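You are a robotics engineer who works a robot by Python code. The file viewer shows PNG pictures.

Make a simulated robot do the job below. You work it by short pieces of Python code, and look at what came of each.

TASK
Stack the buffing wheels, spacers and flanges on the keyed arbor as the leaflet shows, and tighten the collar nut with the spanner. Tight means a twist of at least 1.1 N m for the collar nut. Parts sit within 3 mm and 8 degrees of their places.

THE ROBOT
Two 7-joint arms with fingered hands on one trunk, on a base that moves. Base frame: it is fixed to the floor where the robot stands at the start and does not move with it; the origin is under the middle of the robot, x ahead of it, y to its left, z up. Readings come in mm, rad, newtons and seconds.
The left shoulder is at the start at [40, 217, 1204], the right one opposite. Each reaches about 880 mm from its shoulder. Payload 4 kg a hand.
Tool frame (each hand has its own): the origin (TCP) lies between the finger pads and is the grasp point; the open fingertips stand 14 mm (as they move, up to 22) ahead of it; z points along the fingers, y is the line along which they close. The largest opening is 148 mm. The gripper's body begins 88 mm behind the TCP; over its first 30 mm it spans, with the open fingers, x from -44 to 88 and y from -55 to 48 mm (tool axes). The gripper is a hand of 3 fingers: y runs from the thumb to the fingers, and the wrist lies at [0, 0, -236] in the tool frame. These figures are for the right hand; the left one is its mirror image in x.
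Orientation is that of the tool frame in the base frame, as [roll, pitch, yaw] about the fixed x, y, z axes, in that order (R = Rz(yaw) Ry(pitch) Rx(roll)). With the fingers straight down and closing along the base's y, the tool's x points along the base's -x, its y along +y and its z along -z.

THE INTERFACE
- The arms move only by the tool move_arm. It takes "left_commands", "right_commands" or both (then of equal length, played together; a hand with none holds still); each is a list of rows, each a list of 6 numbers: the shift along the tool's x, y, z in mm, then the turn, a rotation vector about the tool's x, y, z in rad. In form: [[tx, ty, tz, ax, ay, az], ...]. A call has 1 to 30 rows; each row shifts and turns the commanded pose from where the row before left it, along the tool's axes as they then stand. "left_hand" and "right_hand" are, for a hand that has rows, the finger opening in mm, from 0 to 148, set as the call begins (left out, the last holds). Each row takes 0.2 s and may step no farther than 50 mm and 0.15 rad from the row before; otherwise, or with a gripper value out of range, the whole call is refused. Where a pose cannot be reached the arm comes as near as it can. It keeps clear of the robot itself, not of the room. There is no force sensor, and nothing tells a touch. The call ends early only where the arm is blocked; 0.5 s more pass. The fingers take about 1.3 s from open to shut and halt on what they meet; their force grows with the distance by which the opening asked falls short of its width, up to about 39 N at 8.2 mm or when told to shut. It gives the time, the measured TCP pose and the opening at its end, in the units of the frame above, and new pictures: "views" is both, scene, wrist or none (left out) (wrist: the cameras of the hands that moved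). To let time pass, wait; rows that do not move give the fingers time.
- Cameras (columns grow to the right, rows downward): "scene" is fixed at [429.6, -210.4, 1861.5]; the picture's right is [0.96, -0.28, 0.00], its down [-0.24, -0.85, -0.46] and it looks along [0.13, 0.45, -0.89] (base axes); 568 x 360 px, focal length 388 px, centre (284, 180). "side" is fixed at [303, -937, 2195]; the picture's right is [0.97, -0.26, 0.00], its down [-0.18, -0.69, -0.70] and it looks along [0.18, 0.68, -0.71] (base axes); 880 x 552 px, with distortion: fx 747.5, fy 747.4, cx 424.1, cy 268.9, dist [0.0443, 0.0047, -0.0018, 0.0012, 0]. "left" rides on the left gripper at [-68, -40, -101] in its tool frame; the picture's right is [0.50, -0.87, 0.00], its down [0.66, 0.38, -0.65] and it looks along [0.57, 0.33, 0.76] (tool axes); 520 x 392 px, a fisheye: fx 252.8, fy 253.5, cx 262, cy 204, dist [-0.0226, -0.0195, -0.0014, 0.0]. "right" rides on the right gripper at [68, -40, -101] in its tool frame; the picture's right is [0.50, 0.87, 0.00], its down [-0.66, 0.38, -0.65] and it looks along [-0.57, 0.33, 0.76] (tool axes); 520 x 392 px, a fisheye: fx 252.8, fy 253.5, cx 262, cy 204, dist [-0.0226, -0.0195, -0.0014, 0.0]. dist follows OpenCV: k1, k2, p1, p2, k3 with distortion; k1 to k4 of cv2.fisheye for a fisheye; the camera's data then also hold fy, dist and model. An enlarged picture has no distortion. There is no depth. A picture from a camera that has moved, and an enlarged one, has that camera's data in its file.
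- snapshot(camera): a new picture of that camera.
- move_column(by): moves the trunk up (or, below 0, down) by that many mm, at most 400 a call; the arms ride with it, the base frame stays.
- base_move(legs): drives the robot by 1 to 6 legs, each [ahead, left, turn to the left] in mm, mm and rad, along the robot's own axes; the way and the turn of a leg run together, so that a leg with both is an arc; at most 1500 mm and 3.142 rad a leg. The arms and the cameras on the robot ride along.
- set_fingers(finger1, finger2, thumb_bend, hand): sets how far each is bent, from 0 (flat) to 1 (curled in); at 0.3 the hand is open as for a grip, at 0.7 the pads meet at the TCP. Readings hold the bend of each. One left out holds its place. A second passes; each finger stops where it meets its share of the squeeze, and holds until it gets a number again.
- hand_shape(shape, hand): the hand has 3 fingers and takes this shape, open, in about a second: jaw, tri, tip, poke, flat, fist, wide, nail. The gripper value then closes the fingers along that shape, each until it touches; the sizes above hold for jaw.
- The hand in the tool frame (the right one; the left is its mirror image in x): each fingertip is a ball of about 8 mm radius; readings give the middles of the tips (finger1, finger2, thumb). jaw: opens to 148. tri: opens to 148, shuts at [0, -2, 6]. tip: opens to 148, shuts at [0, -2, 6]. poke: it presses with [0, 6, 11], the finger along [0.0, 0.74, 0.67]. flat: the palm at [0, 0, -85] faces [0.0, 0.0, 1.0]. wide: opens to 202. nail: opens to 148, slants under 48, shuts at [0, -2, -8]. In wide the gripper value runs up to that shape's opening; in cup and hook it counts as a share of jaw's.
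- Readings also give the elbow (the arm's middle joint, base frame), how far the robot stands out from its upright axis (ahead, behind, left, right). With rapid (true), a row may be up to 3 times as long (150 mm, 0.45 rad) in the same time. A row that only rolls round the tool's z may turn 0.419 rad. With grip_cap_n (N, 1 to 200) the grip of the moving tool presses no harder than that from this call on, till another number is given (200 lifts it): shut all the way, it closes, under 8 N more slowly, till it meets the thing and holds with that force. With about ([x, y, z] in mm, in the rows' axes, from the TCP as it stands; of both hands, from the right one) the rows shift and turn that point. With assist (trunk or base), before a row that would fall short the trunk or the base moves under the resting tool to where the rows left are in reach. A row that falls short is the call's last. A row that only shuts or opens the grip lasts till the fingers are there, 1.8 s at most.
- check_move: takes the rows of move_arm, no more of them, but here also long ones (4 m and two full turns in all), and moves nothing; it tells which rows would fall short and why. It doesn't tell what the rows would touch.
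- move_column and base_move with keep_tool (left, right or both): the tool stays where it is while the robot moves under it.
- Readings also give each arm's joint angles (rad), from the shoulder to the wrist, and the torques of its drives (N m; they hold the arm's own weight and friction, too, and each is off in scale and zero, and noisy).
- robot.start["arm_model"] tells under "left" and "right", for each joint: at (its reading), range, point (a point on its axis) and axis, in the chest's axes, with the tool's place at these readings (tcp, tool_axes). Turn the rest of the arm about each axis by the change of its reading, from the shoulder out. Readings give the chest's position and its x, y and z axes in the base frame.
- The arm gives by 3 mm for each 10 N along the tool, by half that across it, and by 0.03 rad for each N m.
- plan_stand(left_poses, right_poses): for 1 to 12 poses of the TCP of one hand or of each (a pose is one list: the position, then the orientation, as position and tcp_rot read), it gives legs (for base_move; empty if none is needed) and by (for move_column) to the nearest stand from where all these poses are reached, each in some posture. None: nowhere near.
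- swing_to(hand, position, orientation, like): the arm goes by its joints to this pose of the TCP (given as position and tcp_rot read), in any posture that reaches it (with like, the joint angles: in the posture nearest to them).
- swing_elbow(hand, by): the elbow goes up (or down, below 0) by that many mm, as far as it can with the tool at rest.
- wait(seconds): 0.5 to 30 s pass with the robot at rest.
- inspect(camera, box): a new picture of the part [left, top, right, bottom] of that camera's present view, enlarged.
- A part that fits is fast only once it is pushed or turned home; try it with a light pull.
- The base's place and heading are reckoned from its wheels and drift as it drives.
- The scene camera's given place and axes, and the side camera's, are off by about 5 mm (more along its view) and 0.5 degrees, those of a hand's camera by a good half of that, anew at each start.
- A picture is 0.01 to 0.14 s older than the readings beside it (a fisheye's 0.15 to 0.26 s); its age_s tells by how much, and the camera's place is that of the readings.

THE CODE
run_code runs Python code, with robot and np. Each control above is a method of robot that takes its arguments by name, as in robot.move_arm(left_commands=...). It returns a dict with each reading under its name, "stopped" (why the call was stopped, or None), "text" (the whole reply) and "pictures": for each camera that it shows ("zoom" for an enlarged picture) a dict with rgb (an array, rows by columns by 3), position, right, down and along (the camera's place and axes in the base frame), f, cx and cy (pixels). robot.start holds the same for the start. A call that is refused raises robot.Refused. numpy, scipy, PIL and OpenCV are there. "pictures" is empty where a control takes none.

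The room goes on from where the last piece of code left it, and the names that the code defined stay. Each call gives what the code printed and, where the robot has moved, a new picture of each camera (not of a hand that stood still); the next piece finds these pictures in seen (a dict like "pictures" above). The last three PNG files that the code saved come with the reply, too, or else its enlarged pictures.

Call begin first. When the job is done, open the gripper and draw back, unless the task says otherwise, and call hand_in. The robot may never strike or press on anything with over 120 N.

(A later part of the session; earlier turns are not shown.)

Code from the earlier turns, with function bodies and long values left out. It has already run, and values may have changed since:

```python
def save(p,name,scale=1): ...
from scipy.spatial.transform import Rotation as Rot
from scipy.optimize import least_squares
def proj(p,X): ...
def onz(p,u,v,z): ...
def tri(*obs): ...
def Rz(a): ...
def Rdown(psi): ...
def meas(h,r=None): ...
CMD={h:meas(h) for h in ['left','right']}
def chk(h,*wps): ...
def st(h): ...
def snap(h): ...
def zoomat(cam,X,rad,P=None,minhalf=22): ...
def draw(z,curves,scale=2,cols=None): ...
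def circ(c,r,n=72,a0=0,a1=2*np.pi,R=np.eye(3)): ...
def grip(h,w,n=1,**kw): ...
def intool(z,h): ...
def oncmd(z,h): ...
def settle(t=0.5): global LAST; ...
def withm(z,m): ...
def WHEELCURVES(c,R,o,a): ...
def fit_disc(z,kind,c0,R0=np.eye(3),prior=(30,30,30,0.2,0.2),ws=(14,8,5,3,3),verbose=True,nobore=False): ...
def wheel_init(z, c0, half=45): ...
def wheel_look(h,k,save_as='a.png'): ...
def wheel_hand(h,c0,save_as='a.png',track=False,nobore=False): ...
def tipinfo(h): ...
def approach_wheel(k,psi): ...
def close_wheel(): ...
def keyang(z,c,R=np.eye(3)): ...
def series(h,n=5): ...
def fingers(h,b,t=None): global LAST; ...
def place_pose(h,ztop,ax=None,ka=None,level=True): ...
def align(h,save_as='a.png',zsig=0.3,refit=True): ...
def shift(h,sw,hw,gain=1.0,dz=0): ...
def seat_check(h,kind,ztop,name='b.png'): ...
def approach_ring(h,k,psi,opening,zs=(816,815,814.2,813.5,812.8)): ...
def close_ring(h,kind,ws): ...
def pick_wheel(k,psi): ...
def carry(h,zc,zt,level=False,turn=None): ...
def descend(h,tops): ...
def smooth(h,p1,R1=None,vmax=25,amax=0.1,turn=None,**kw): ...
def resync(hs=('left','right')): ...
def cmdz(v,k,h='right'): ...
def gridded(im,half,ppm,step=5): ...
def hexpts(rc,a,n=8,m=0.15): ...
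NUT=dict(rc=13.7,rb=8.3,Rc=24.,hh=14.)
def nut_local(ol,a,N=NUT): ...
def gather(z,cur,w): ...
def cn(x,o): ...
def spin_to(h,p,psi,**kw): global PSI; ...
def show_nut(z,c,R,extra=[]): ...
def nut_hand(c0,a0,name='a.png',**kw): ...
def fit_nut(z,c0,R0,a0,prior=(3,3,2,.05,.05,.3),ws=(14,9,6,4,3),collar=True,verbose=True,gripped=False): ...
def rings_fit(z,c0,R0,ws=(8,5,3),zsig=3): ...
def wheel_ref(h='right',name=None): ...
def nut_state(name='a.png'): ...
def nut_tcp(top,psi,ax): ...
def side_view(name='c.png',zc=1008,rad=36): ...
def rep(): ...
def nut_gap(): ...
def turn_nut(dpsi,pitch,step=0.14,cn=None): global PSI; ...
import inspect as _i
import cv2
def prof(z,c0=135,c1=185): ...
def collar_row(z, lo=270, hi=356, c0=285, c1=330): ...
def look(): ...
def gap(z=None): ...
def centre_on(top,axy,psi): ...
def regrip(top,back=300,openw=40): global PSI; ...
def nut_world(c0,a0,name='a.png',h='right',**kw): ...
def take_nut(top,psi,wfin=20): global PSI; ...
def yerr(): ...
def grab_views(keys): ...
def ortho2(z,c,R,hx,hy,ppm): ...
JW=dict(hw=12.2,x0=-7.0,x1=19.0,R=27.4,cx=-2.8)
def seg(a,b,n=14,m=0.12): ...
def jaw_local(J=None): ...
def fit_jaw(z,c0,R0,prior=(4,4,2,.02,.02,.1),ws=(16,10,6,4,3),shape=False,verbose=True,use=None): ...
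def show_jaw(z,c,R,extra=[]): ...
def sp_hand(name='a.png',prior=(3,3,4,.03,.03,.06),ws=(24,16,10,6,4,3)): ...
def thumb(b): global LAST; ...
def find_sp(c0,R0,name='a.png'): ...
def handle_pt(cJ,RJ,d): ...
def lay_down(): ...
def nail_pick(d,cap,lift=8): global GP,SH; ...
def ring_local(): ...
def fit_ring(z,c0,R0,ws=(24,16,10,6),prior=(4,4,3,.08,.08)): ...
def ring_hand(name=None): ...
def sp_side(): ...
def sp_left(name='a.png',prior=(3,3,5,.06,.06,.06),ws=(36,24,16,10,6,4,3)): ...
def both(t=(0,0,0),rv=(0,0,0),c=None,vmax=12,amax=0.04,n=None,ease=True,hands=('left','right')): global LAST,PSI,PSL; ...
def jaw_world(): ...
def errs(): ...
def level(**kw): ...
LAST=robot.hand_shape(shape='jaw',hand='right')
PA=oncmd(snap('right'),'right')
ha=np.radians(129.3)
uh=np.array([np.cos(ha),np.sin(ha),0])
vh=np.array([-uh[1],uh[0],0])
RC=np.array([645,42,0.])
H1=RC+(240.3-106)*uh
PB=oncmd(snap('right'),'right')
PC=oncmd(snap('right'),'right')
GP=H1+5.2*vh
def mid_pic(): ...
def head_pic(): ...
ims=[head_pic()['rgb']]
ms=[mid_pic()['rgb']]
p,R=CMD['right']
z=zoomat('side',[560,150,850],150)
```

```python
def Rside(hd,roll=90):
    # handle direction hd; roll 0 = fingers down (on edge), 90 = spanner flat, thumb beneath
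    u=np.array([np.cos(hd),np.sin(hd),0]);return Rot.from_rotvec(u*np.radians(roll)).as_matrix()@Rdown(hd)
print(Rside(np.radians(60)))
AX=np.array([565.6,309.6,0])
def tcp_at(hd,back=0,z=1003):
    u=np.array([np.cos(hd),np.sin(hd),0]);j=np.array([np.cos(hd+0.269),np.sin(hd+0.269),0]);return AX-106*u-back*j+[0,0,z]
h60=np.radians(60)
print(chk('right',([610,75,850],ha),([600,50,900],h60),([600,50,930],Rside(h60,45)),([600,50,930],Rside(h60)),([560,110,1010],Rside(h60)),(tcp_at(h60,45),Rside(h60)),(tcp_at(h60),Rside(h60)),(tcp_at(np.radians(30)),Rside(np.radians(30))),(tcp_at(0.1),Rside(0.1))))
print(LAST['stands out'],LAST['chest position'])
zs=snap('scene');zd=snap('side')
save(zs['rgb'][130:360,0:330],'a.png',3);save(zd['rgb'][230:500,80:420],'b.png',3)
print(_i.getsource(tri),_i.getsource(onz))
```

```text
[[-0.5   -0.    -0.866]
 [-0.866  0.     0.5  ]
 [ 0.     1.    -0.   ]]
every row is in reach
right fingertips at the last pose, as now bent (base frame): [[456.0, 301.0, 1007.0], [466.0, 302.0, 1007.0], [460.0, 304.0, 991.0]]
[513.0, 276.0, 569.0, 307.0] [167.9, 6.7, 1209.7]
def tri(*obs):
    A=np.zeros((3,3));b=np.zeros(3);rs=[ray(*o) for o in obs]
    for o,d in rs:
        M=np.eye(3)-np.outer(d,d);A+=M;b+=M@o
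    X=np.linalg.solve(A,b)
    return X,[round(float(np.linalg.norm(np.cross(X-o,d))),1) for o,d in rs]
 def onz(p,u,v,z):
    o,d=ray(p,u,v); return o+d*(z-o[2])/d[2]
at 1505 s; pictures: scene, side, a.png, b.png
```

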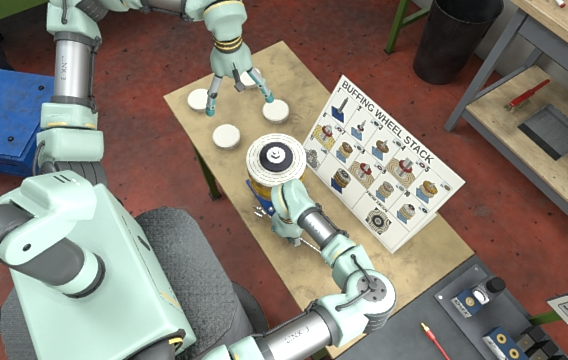

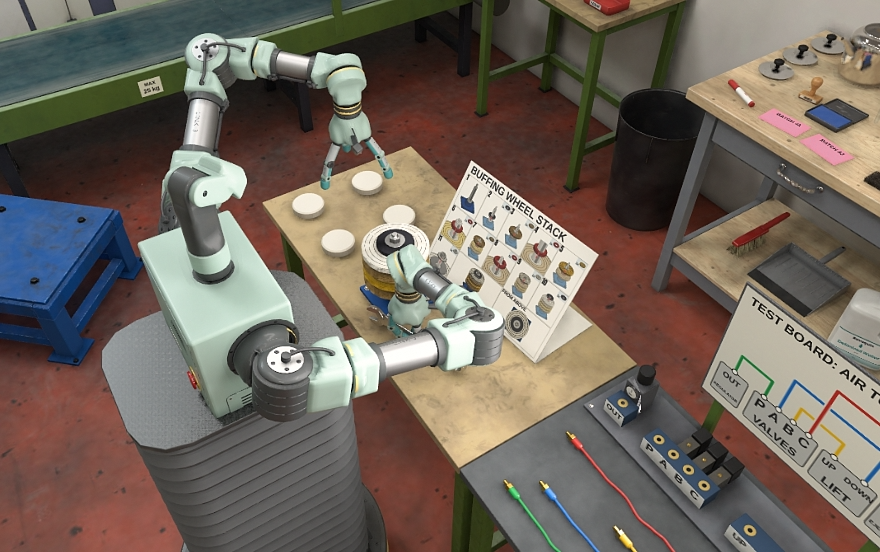

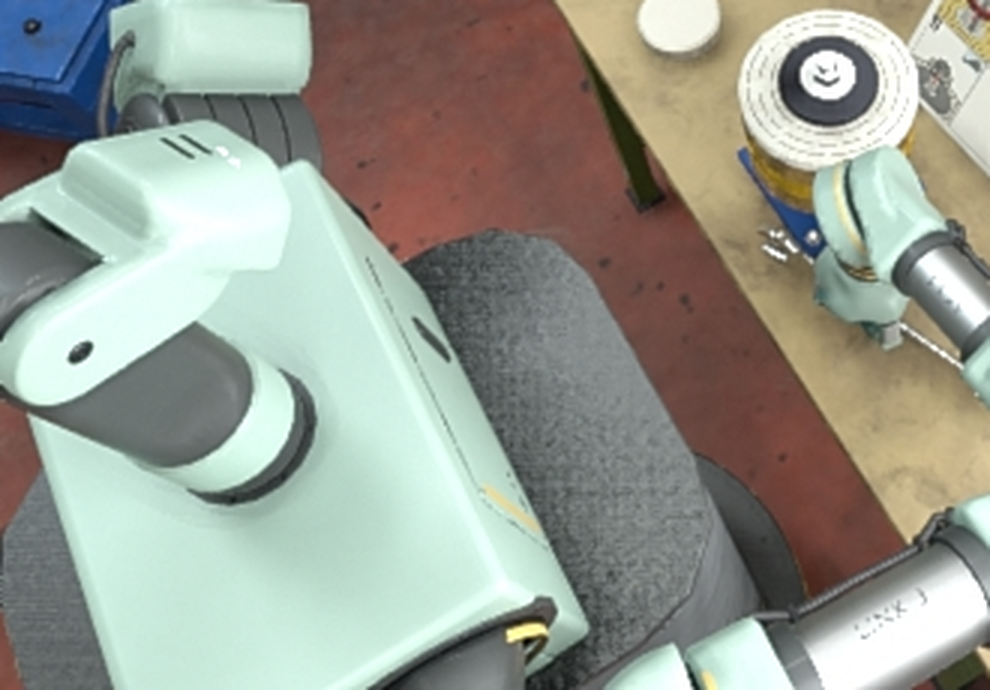

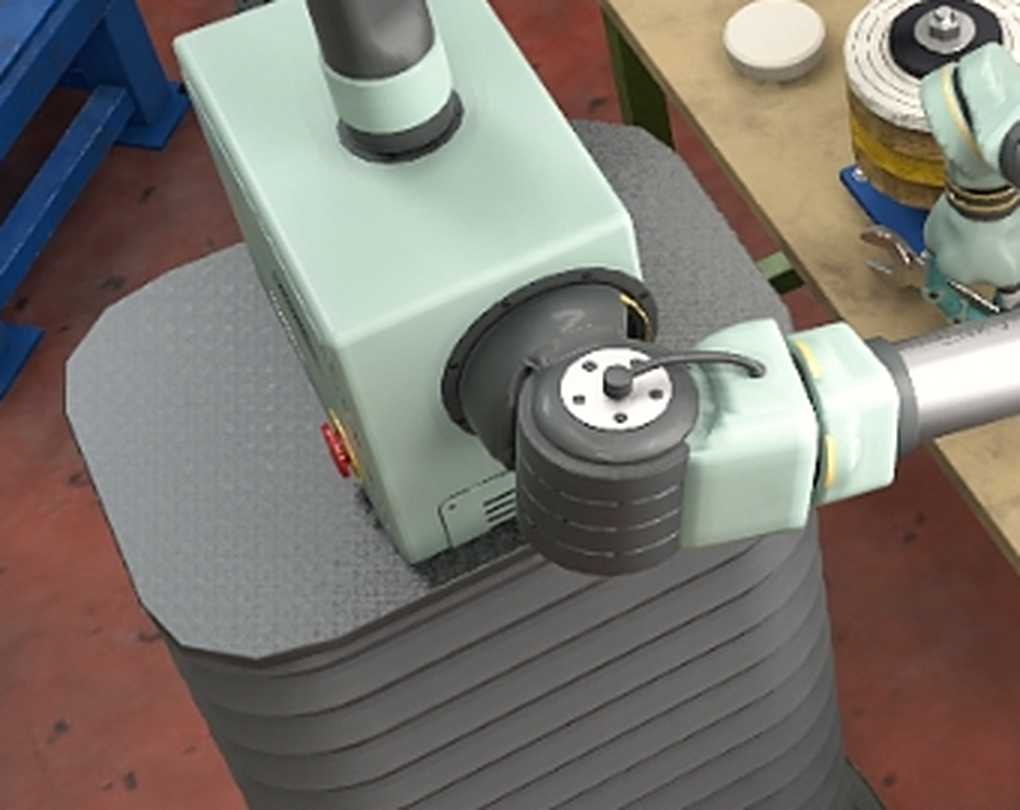

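```python
def inrobot(X):
    c=np.array(LAST['chest position']);h=LAST['robot x, y, heading'][2];return np.r_[(Rz(-h)@(X-c))[:2],X[2]]
for a,b in (((196.7,221.7),(308.3,285)),((184,210),(295,272.7)),((165,207),(283,270))):
    X,e=tri((zs,*a),(zd,*b));print(X,e,inrobot(X))
Zp=X[2]
for a in ((232,283),(240,302),(231,328)):
    print(inrobot(onz(zs,*a,Zp)))
for hd in (60,45,30,15):
    u=np.array([np.cos(np.radians(hd)),np.sin(np.radians(hd)),0]);print(hd,inrobot(AX-240*u+[0,0,1000]),inrobot(tcp_at(np.radians(hd),45)-134*u))
```

```text
[ 339.411  133.265 1086.939] [4.6, 4.6] [ 200.541   72.236 1086.939]
[ 318.871  161.277 1100.413] [3.7, 3.7] [ 188.869  104.952 1100.413]
[ 290.025  169.579 1111.478] [11.0, 11.0] [ 163.601  121.156 1111.478]
[ 196.845  -85.465 1111.478]
[ 192.273 -124.459 1111.478]
[ 155.781 -155.531 1111.478]
60 [ 293.285   11.676 1000.   ] [ 269.972  -26.814 1003.   ]
45 [ 256.561   62.437 1000.   ] [ 224.08    31.293 1003.   ]
30 [ 234.227  120.974 1000.   ] [ 194.792   99.297 1003.   ]
15 [ 227.804  183.296 1000.   ] [ 184.102  172.565 1003.   ]
at 1505 s; pictures: none, as the robot has not moved
```

```python
I0=head_pic()['rgb']
smooth('right',np.array([612,72,838.]),ha,vmax=10);settle()
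I1=head_pic()['rgb']
spin_to('right',np.array([605,50,860.]),h60,vmax=8,amax=0.06);settle();st('right');print(LAST['right_fingertips'])
I2=head_pic()['rgb']
LAST=robot.move_column(by=-170,keep_tool='both');print(LAST['stopped'],LAST['chest position']);settle();st('right');st('left');print(LAST['right_elbow'],LAST['left_elbow'])
I3=head_pic()['rgb']
save(np.hstack([cv2.resize(i,(420,420)) for i in (I0,I1,I2,I3)]),'a.png')
```

```text
right p [606.   49.7 859.3] yaw 60.0 err [ 1.  -0.3 -0.7] rot err(deg) [-0.239 -0.298 -0.034] grip 13.7 q [1.304, 0.463, -1.585, 1.902, -2.436, 1.848, 1.677] chest z 1209.6
[[4.8, 4.3, 1.8], [-5.0, 4.4, 1.7], [0.1, -12.2, 4.2]]
None [168.5, 5.6, 1097.0]
right p [606.   52.1 860.1] yaw 59.9 err [1.  2.1 0.1] rot err(deg) [-0.21  -0.249 -0.149] grip 13.7 q [1.508, 0.468, -1.482, 1.962, -2.286, 2.026, 1.628] chest z 1097.1
left p [ 500.7  429.1 1130.9] yaw -60.2 err [ 0.7 -0.9  0.9] rot err(deg) [-0.146 -0.321 -0.194] grip 147.6 q [2.576, 0.78, -2.234, 1.621, -1.611, 2.056, -2.962] chest z 1097.1
[626.4, -225.6, 1081.4] [229.8, 501.2, 1321.4]
at 1519 s; pictures: scene, right, side, a.png
```

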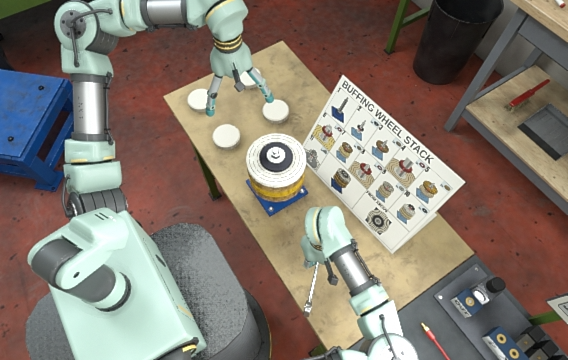

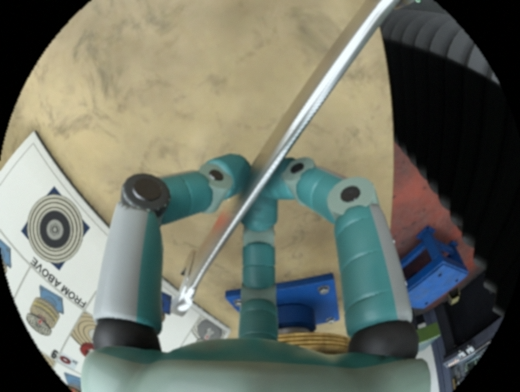

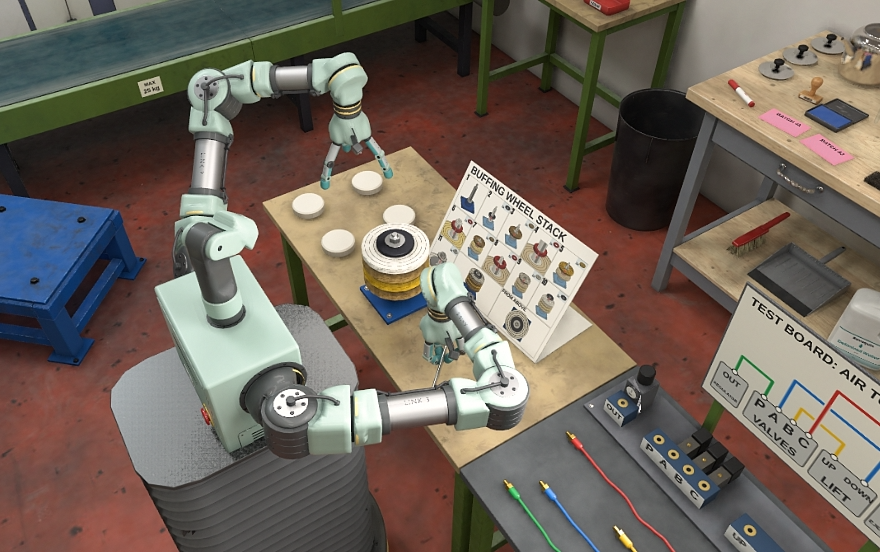

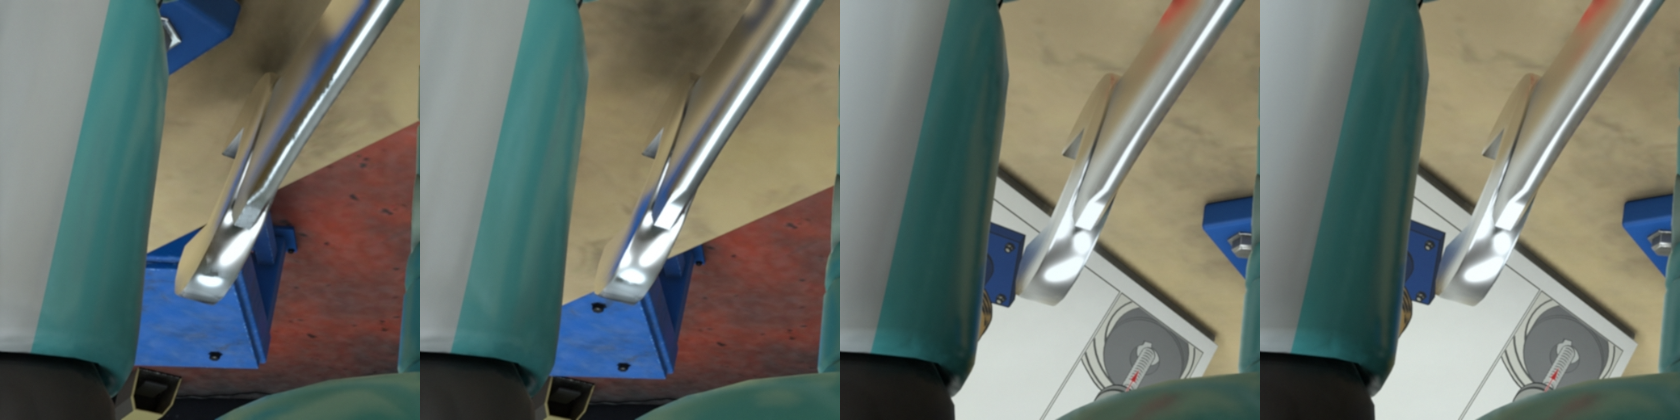

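```python
smooth('left',np.array([520,430,1110.]),np.radians(-30),vmax=20);PSL=np.radians(-30)
LAST=robot.move_column(by=-60,keep_tool='both');print(LAST['stopped'],LAST['chest position']);settle()
print(chk('right',([605,50,925],Rside(h60,20)),([605,50,930],Rside(h60,55)),([605,50,930],Rside(h60)),([560,110,1010],Rside(h60)),(tcp_at(h60,45),Rside(h60)),(tcp_at(h60),Rside(h60)),(tcp_at(np.radians(30)),Rside(np.radians(30))),(tcp_at(0.1),Rside(0.1))))
def rot_to(h,p1,R1,vmax=12,amax=0.06,**kw):
    p0,R0=CMD[h];rv=Rot.from_matrix(R1@R0.T).as_rotvec()
    both(np.array(p1,float)-p0,rv,p0,vmax=vmax,amax=amax,hands=(h,),**kw)
rot_to('right',[605,50,915],Rside(h60,45));settle();st('right');I1=head_pic()['rgb'];print(LAST['right_fingertips'],LAST['right_elbow'])
save(np.hstack([cv2.resize(i,(520,520)) for i in (I0,I1)]),'a.png')
```

```text
None [168.2, 5.9, 1037.1]
every row is in reach
right fingertips at the last pose, as now bent (base frame): [[456.0, 302.0, 1007.0], [466.0, 303.0, 1008.0], [461.0, 304.0, 992.0]]
right p [604.6  51.1 914.9] yaw 60.0 err [-0.4  1.1 -0.1] rot err(deg) [ 0.097 -0.176 -0.149] grip 13.7 q [1.412, 0.578, -1.145, 1.538, -1.662, 2.096, 1.189] chest z 1037.1
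[[4.8, 4.3, 1.8], [-5.0, 4.4, 1.7], [0.1, -12.2, 4.2]] [620.0, -268.0, 1000.6]
at 1528 s; pictures: scene, right, left, side, a.png
```

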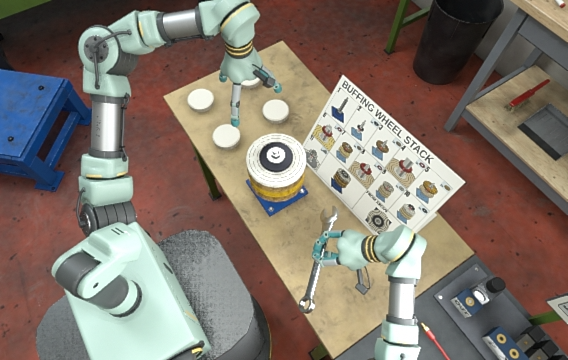

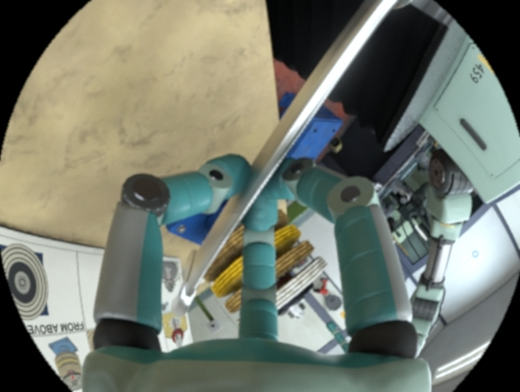

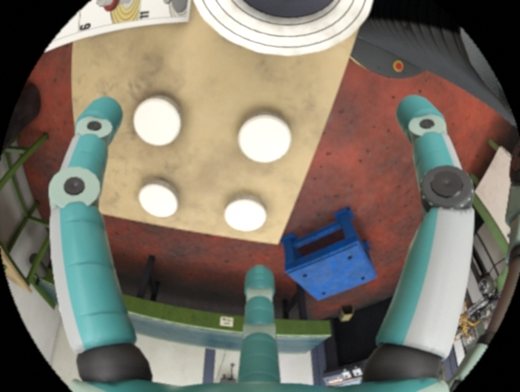

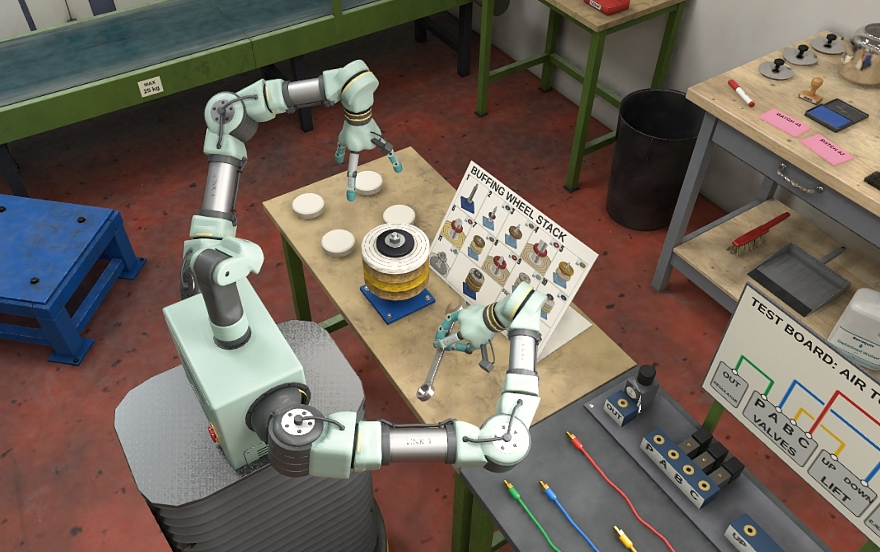

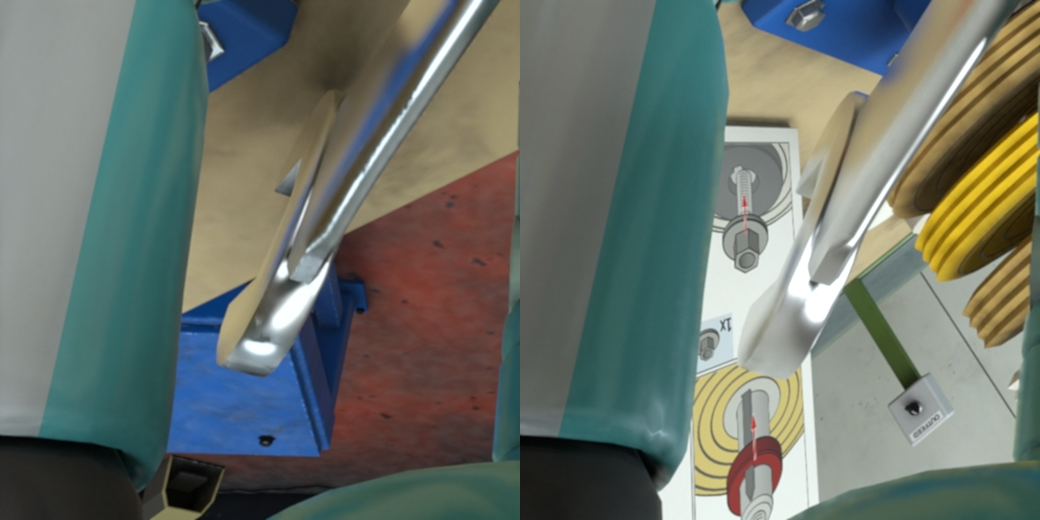

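```python
rot_to('right',[600,55,985],Rside(h60));settle();st('right');I1=head_pic()['rgb'];print(LAST['right_fingertips'],LAST['right_elbow'])
save(np.hstack([cv2.resize(i,(520,520)) for i in (I0,I1)]),'a.png')
PSL=np.radians(-49.5)
smooth('left',np.array([560,342,1095.]),PSL,vmax=15);settle();resync(('left',));settle();st('left')
cw,n=wheel_ref('left',None);print('wheel',cw,n)
cN,aN=nut_world(cw+[0,0,28.4],np.radians(195),'b.png',h='left')
```

```text
right p [601.2  55.2 985.4] yaw 158.7 err [1.2 0.2 0.4] rot err(deg) [ 0.271 -0.105 -0.378] grip 13.7 q [1.162, 0.515, -0.927, 1.286, -1.182, 2.15, 1.105] chest z 1037.1
[[4.8, 4.3, 1.8], [-5.0, 4.4, 1.7], [0.1, -12.2, 4.2]] [604.9, -255.6, 926.2]
left resync [ 1.2   -0.95   1.125] [ 0.011  0.009 -0.152] [0.57  0.433 0.545]
left p [ 561.6  341.1 1096.6] yaw -49.6 err [0.4   0.05  0.475] rot err(deg) [-0.026  0.097  0.057] grip 147.6 q [2.442, 0.553, -2.042, 1.461, -1.592, 2.103, -2.667] chest z 1036.6
wheel [566.148 308.874 979.081] 360
 nut [ 565.648  308.144 1008.464] tilt [0.011 0.098] ang 194.2 inl 74/112
at 1541 s; pictures: scene, right, left, side, a.png, b.png
```

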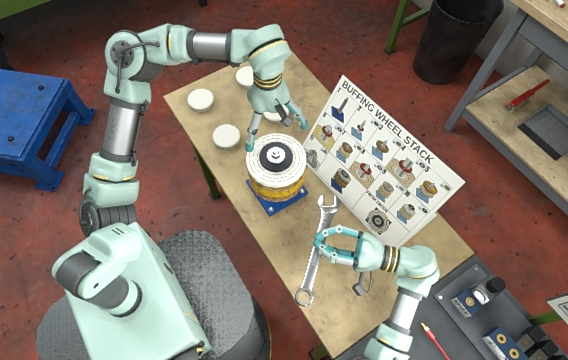

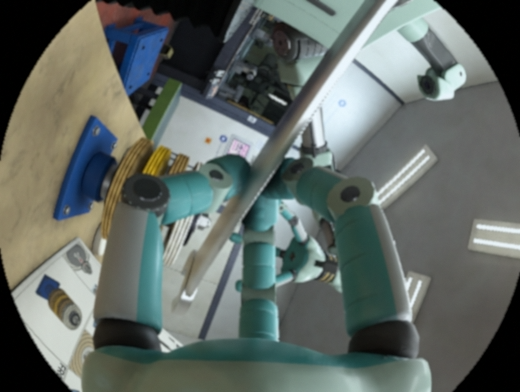

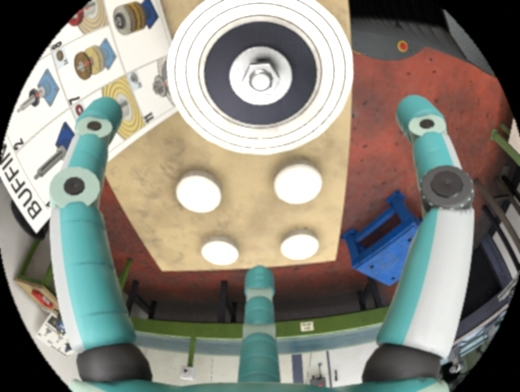

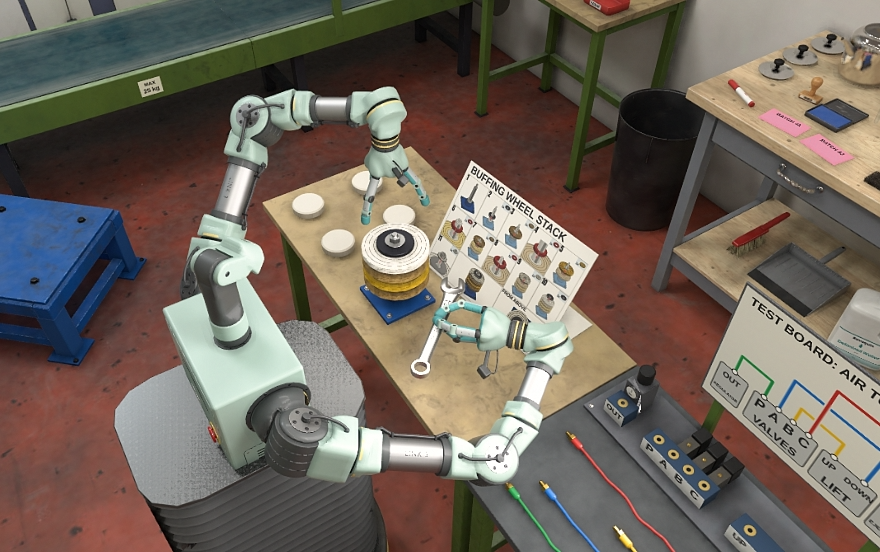

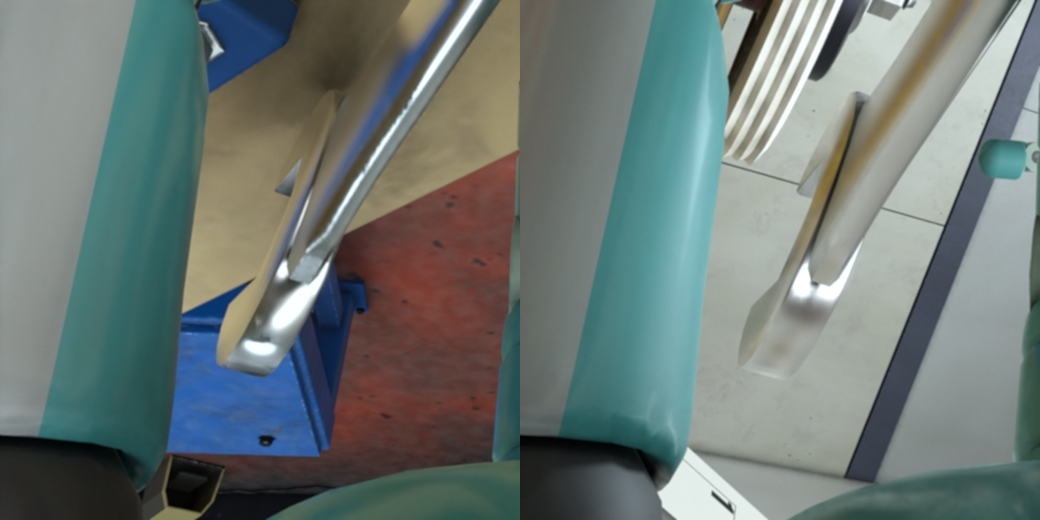

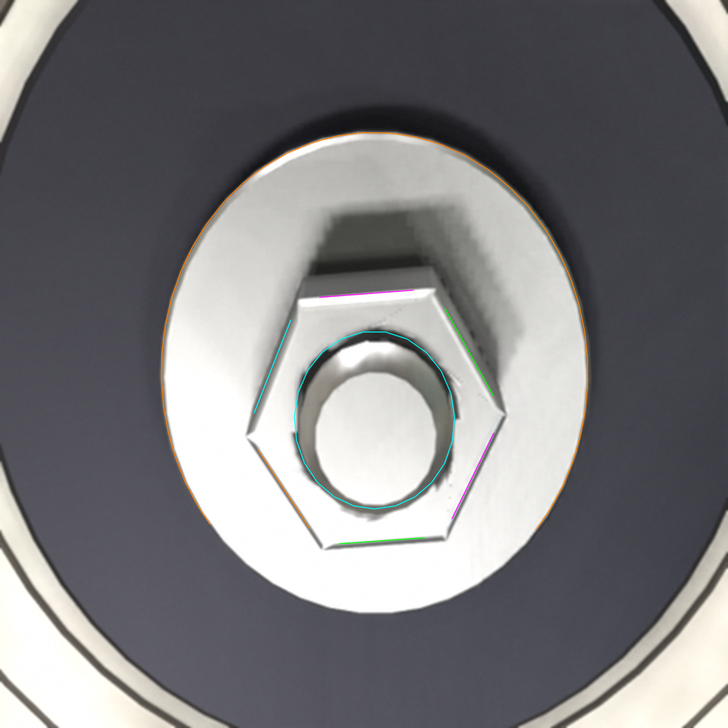

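```python
smooth('left',CMD['left'][0]+[3,-28,0],CMD['left'][1],vmax=10);settle()
AX=np.array([565.8,308.4,0]);hd=np.radians(60.5)
rot_to('right',[585,80,1012],Rside(hd),vmax=10)
rot_to('right',tcp_at(hd,52,1010),Rside(hd),vmax=10);settle();st('right');print(LAST['right_elbow'])
p,R=CMD['right']
SR=dict(c=np.array([-106,0,2.5]),R=R.T@Rz(hd+np.radians(13.6)))
cw,n=wheel_ref('left',None);print('wheel',cw,n)
cN,aN=nut_world(cw+[0,0,28.4],np.radians(194.4),None,h='left')
def jaw_obs(name='a.png',prior=(4,4,3,.05,.05,.06),ws=(36,24,16,10,6,4,3),rad=52,use=None):
    p,R=CMD['right'];c0,R0=p+R@SR['c'],R@SR['R']
    z=oncmd(zoomat('left',(c0+cN)/2,rad,oncmd(snap('left'),'left')),'left')
    c,Rj=fit_jaw(z,c0,R0,prior=prior,ws=ws,verbose=False,use=use);SR.update(c=R.T@(c-p),R=R.T@Rj)
    e=np.degrees(Rot.from_matrix(Rj).as_euler('xyz'));d=Rz(-np.radians(e[2]))@(cN-c)
    print(' jaw',c,'roll,pitch,dir',e,'| nut in jaw frame',d,'| in hand',SR['c'])
    if name: save(show_jaw(z,c,Rj,[cN+k@Rz(aN).T for k in hexpts(NUT['rc'],0)]),name,0.8)
    return c,Rj,z
c,Rj,z=jaw_obs()
save(head_pic()['rgb'],'b.png',1.4)
```

```text
right p [ 500.   165.5 1010.2] yaw 147.2 err [-0.946 -0.206  0.2  ] rot err(deg) [ 0.193 -0.124 -0.363] grip 13.7 q [1.105, 0.312, -0.874, 1.581, -1.103, 1.648, 1.569] chest z 1036.5
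[600.8, -185.3, 894.2]
wheel [565.773 308.466 979.584] 269
 nut [ 565.017  308.557 1007.637] tilt [-0.089  0.069] ang 194.9 inl 91/112
 jaw [ 557.335  258.176 1011.204] roll,pitch,dir [ 2.136 -1.78  73.948] | nut in jaw frame [50.541  6.549 -3.566] | in hand [-108.249    1.204   -3.544]
at 1550 s; pictures: scene, right, left, side, a.png, b.png
```

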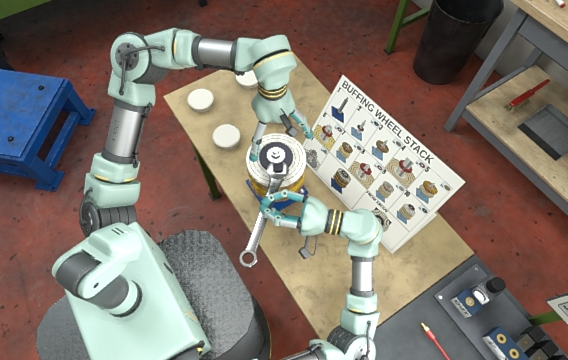

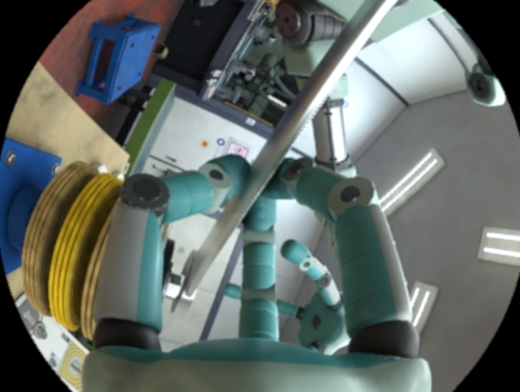

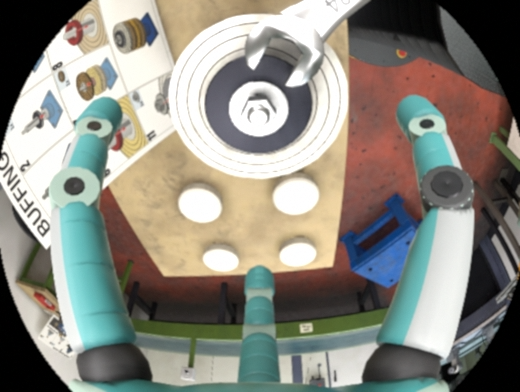

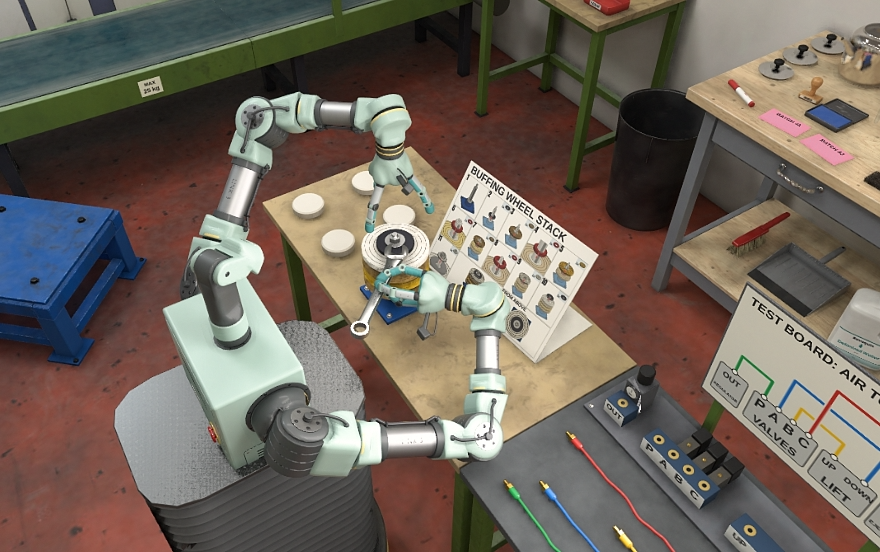

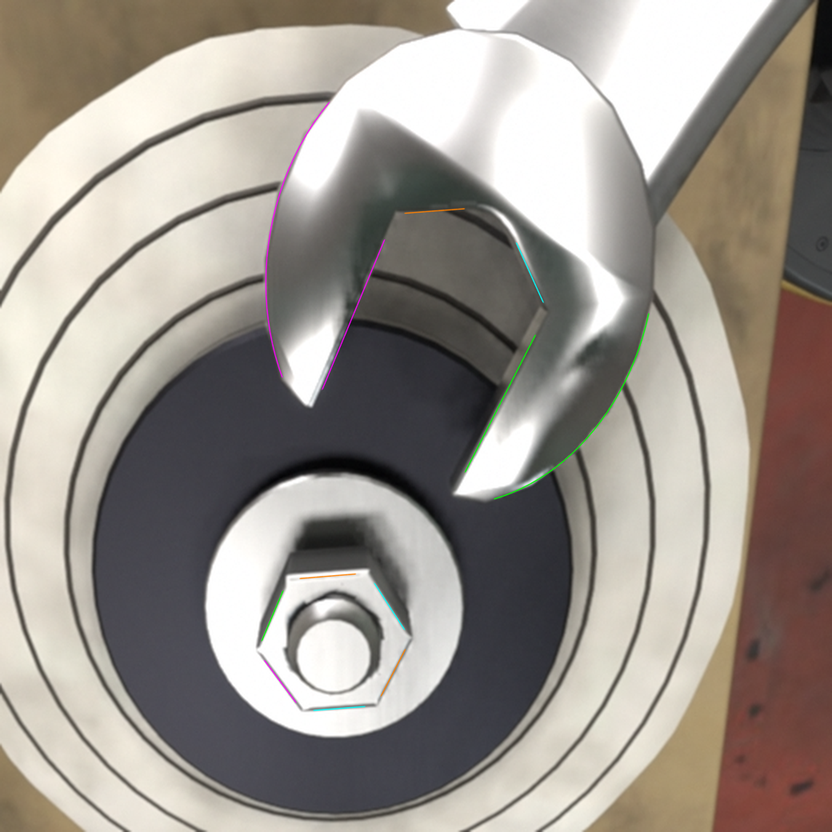

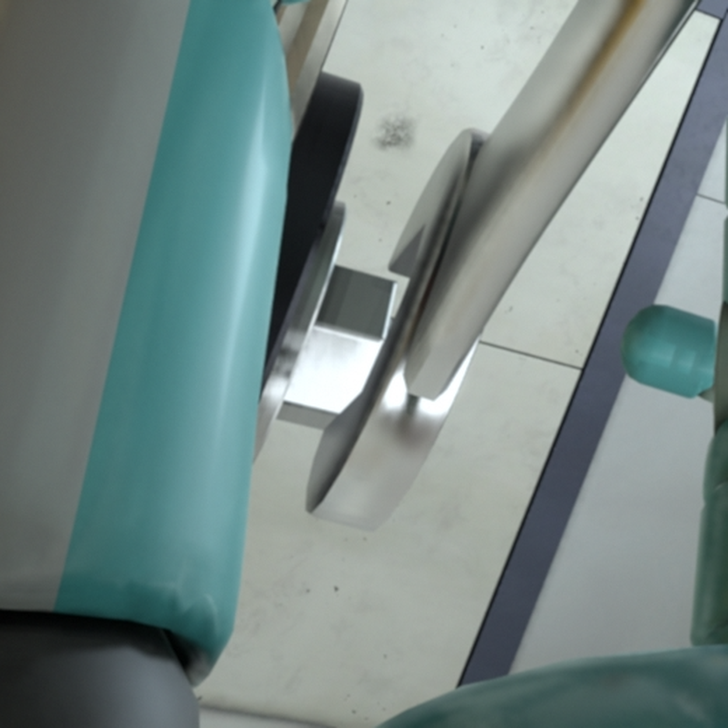

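```python
LAST=robot.swing_elbow(hand='right',by=110);print(LAST['stopped'],LAST['right_elbow'],LAST['chest position']);settle();st('right');st('left')
p,R=CMD['right']
z=zoomat('scene',p,45,minhalf=10);save(z['rgb'],'a.png',1.3)
z=zoomat('side',p,45,minhalf=10);save(z['rgb'],'b.png',1)
save(mid_pic()['rgb'],'c.png',1.4)
```

```text
None [628.5, -222.9, 1009.1] [167.9, 6.0, 1032.1]
right p [ 500.   165.8 1010.1] yaw 133.3 err [-0.946  0.094  0.1  ] rot err(deg) [ 0.165 -0.173 -0.42 ] grip 13.7 q [1.499, 0.454, -1.522, 1.581, -0.482, 1.426, 1.176] chest z 1032.3
left p [ 563.6  314.2 1095.1] yaw -49.7 err [-0.6    1.15  -1.025] rot err(deg) [-0.077 -0.02  -0.057] grip 147.6 q [2.435, 0.506, -2.007, 1.461, -1.571, 2.1, -2.608] chest z 1032.3
at 1552 s; pictures: scene, side, a.png, b.png, c.png
```

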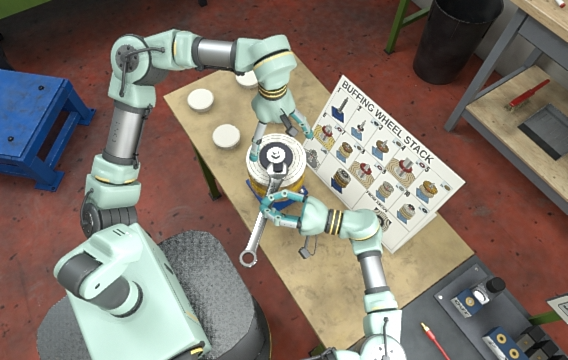

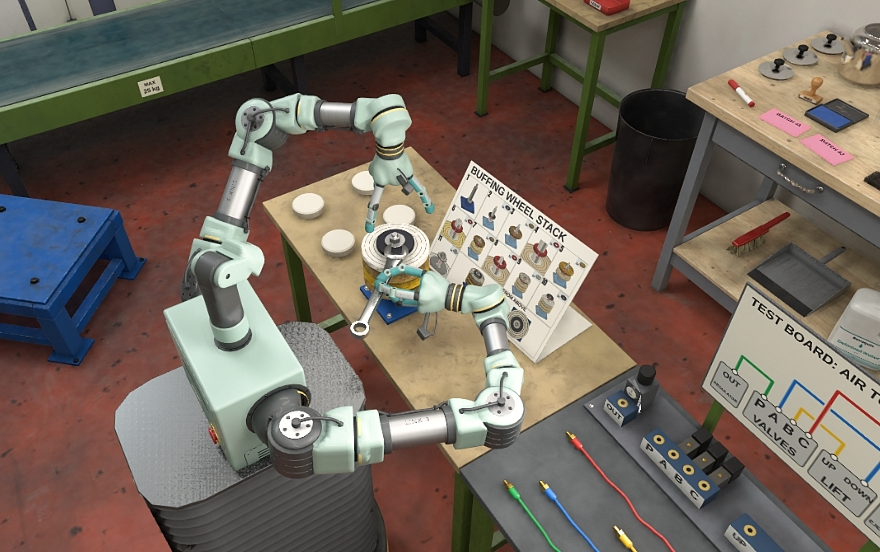

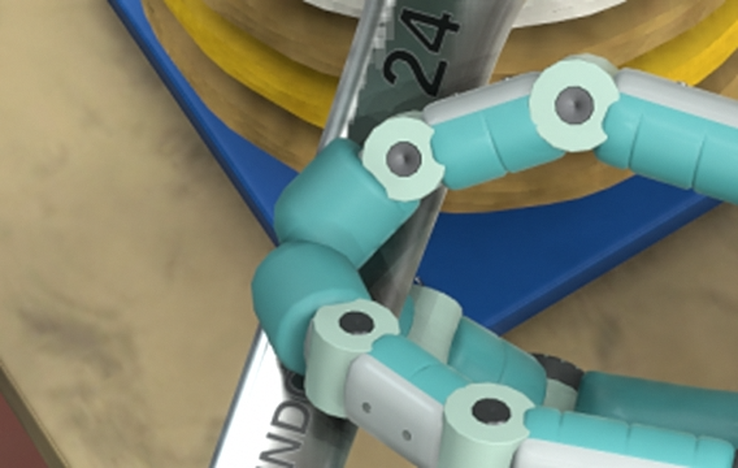

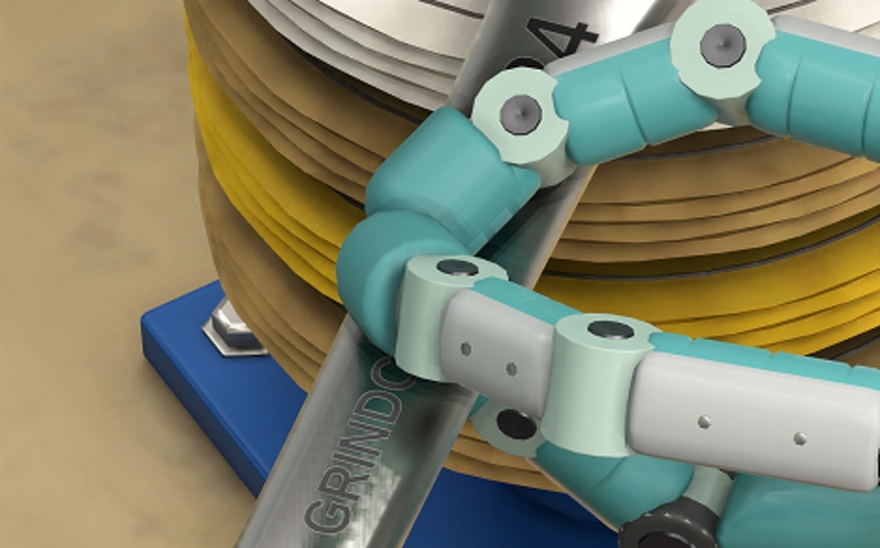

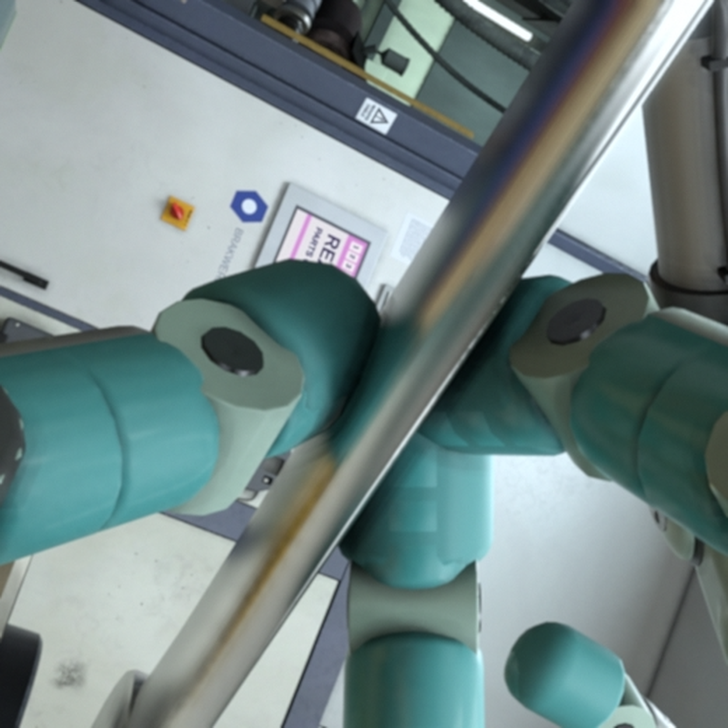

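```python
c,Rj,z=jaw_obs(None,ws=(16,10,6,4,3))
TH=8.8
def upright(z,c,half=(50,24),ppm=12):
    o=z['position'];d=c-o;d[2]=0;d/=np.linalg.norm(d);r=np.cross(d,[0,0,1.]);Rv=np.c_[r,[0,0,1.],-d]
    gx=np.arange(-half[0],half[0],1/ppm)+0.5/ppm;gy=np.arange(-half[1],half[1],1/ppm)+0.5/ppm;X,Y=np.meshgrid(gx,-gy)
    uv=proj(z,c+np.c_[X.ravel(),Y.ravel(),0*X.ravel()]@Rv.T).astype(np.float32)
    im=cv2.remap(z['rgb'],uv[:,0].reshape(X.shape),uv[:,1].reshape(X.shape),cv2.INTER_CUBIC)
    def pj(Pw):
        t=((c-o)@d)/((Pw-o)@d);Q=o+(Pw-o)*t[:,None];q=(Q-c)@Rv
        return np.c_[(q[:,0]+half[0])*ppm-.5,(half[1]-q[:,1])*ppm-.5]
    return im,pj
def over(im,pj,curves,cols):
    im=im.copy()
    for k,col in zip(curves,cols): cv2.polylines(im,[np.round(pj(k)*16).astype(np.int32)],False,col,1,cv2.LINE_AA,4)
    return im
def jaw_outline(zz):
    hw=JW['hw'];a=circ([JW['cx'],0,zz],JW['R'],60,np.radians(33),np.radians(327))
    return np.vstack([[[-7,hw,zz],[19,hw,zz]],a,[[19,-hw,zz],[-7,-hw,zz],[-12.5,-2.7,zz],[-12.5,2.7,zz],[-7,hw,zz]]])
def nut_outline(cN,aN):
    hexa=lambda zz: cN+np.array([[13.86*np.cos(aN+k*np.pi/3),13.86*np.sin(aN+k*np.pi/3),zz] for k in range(7)])
    return [hexa(0),hexa(-13.2),circ(cN-[0,0,13.2],23.6),circ(cN-[0,0,18.6],45)]
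def edge_view(name='b.png',off=np.zeros(3)):
    p,R=CMD['right'];c,Rj=p+R@SR['c'],R@SR['R']
    z=oncmd(zoomat('right',c-[0,0,6],50,oncmd(snap('right'),'right')),'right')
    im,pj=upright(z,c-[0,0,6])
    cur=[c+off+jaw_outline(0)@Rj.T,c+off+jaw_outline(-TH)@Rj.T]+nut_outline(cN+off,aN)
    save(np.vstack([im,over(im,pj,cur,[(255,0,0),(0,200,0)]+[(0,0,255)]*4)]),name)
    return z
zr=edge_view()
```

```text
jaw [ 556.982  258.549 1011.   ] roll,pitch,dir [ 3.032 -2.663 74.296] | nut in jaw frame [50.316  5.801 -3.362] | in hand [-108.4      1.      -3.053]
at 1552 s; pictures: b.png
```

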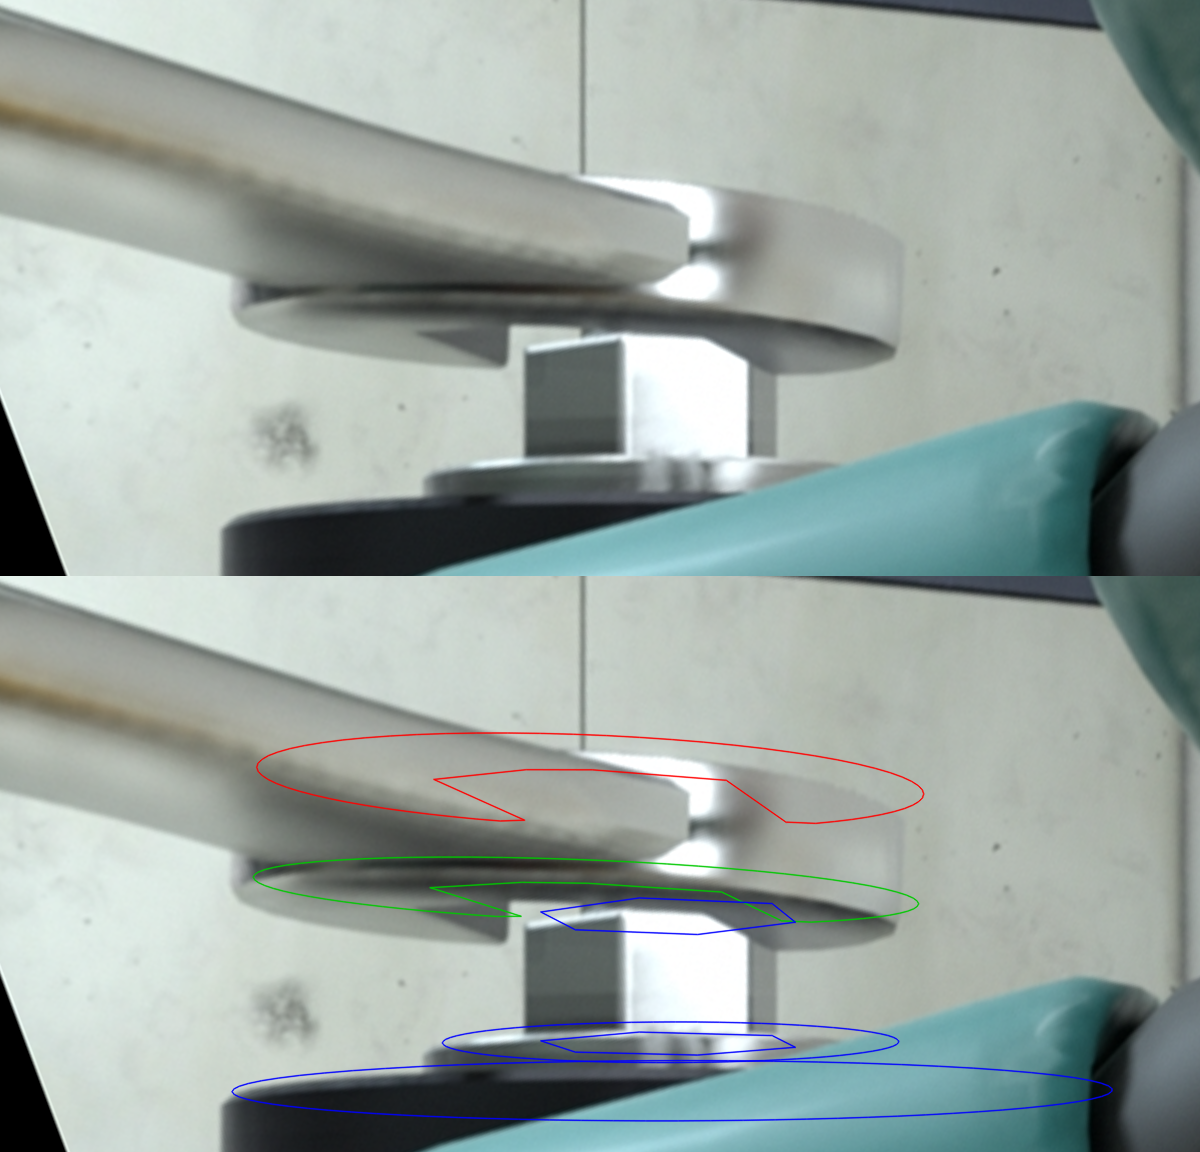

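```python
OFF=np.array([-1.5,0.0,-1.5]);TH=9.4
def bottom_local(t):
    cx,Rr,hw=JW['cx'],JW['R'],JW['hw']
    return [circ([cx,0,-t],Rr,16,np.radians(40),np.radians(80)),circ([cx,0,-t],Rr,12,np.radians(-62),np.radians(-38)),
            circ([cx,0,-t],Rr,24,np.radians(-140),np.radians(-88)),seg([2,hw,-t],[19,hw,-t],10),circ([cx,0,0],Rr,16,np.radians(-135),np.radians(-92))]
def joint_obs(name='a.png',name2='b.png',ws=(16,10,6,4,3),useL=None,useR=None,free_off=True,rad=52,show=True):
    global OFF,TH
    p,R=CMD['right'];c0,R0=p+R@SR['c'],R@SR['R']
    zl=oncmd(zoomat('left',(c0+cN)/2,rad,oncmd(snap('left'),'left')),'left')
    zr=oncmd(zoomat('right',c0-[0,0,6],50,oncmd(snap('right'),'right')),'right')
    x=np.zeros(10);pr=np.array([4,4,2,.05,.05,.06]+([2,.3,2,.5] if free_off else [1e-3]*4))
    def pose(x): return c0+x[:3],R0@Rot.from_rotvec(x[3:6]).as_matrix()
    def curves(x):
        c,Rj=pose(x);l=jaw_local();b=bottom_local(TH+x[9])
        return [c+l[i]@Rj.T for i in (useL or range(len(l)))],[c+OFF+x[6:9]+b[i]@Rj.T for i in (useR or range(len(b)))]
    for w in ws:
        cl,cr=curves(x);gl=gather(zl,cl,w);gr=gather(zr,cr,w)
        def res(x):
            cl,cr=curves(x)
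            return np.r_[((proj(zl,np.vstack(cl))-gl[1])*gl[2]).sum(1)[gl[3]],((proj(zr,np.vstack(cr))-gr[1])*gr[2]).sum(1)[gr[3]]]
        def f(x):
            r=res(x)/(w/5);return np.r_[np.sign(r)*np.sqrt(np.log1p(r*r))/2,x/pr]
        x=least_squares(f,x,x_scale=[1,1,1,.02,.02,.02,1,1,1,1]).x
    c,Rj=pose(x);r=res(x);cl,cr=curves(x);OFF=OFF+x[6:9];TH+=x[9]
    SR.update(c=R.T@(c-p),R=R.T@Rj)
    e=np.degrees(Rot.from_matrix(Rj).as_euler('xyz'));d=Rz(-np.radians(e[2]))@(cN-c)
    print(' jaw',c,'roll,pitch,dir',e,'| nut in jaw frame',d,'| in hand',SR['c'],'off',OFF,'t %.2f'%TH,'inl %d/%d'%((abs(r)<1.5).sum(),len(r)))
    if name: save(draw(zl,cl+[cN+k@Rz(aN).T for k in hexpts(NUT['rc'],0)]),name,0.8)
    if name2:
        im,pj=upright(zr,c0-[0,0,6]);cur=cr+nut_outline(cN+OFF,aN)
        save(np.vstack([im,over(im,pj,cur,[(0,200,0)]*len(cr)+[(0,0,255)]*4)]),name2)
    return c,Rj
SR['R']=CMD['right'][1].T@Rot.from_euler('xyz',[4,-1,74.3],degrees=True).as_matrix()
c,Rj=joint_obs()
```

```text
jaw [ 557.01   258.574 1011.037] roll,pitch,dir [ 3.162 -0.691 74.533] | nut in jaw frame [50.308  5.613 -3.399] | in hand [-108.435    1.037   -3.065] off [-1.758  0.026 -2.104] t 8.70 inl 171/186
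at 1552 s; pictures: a.png, b.png
```

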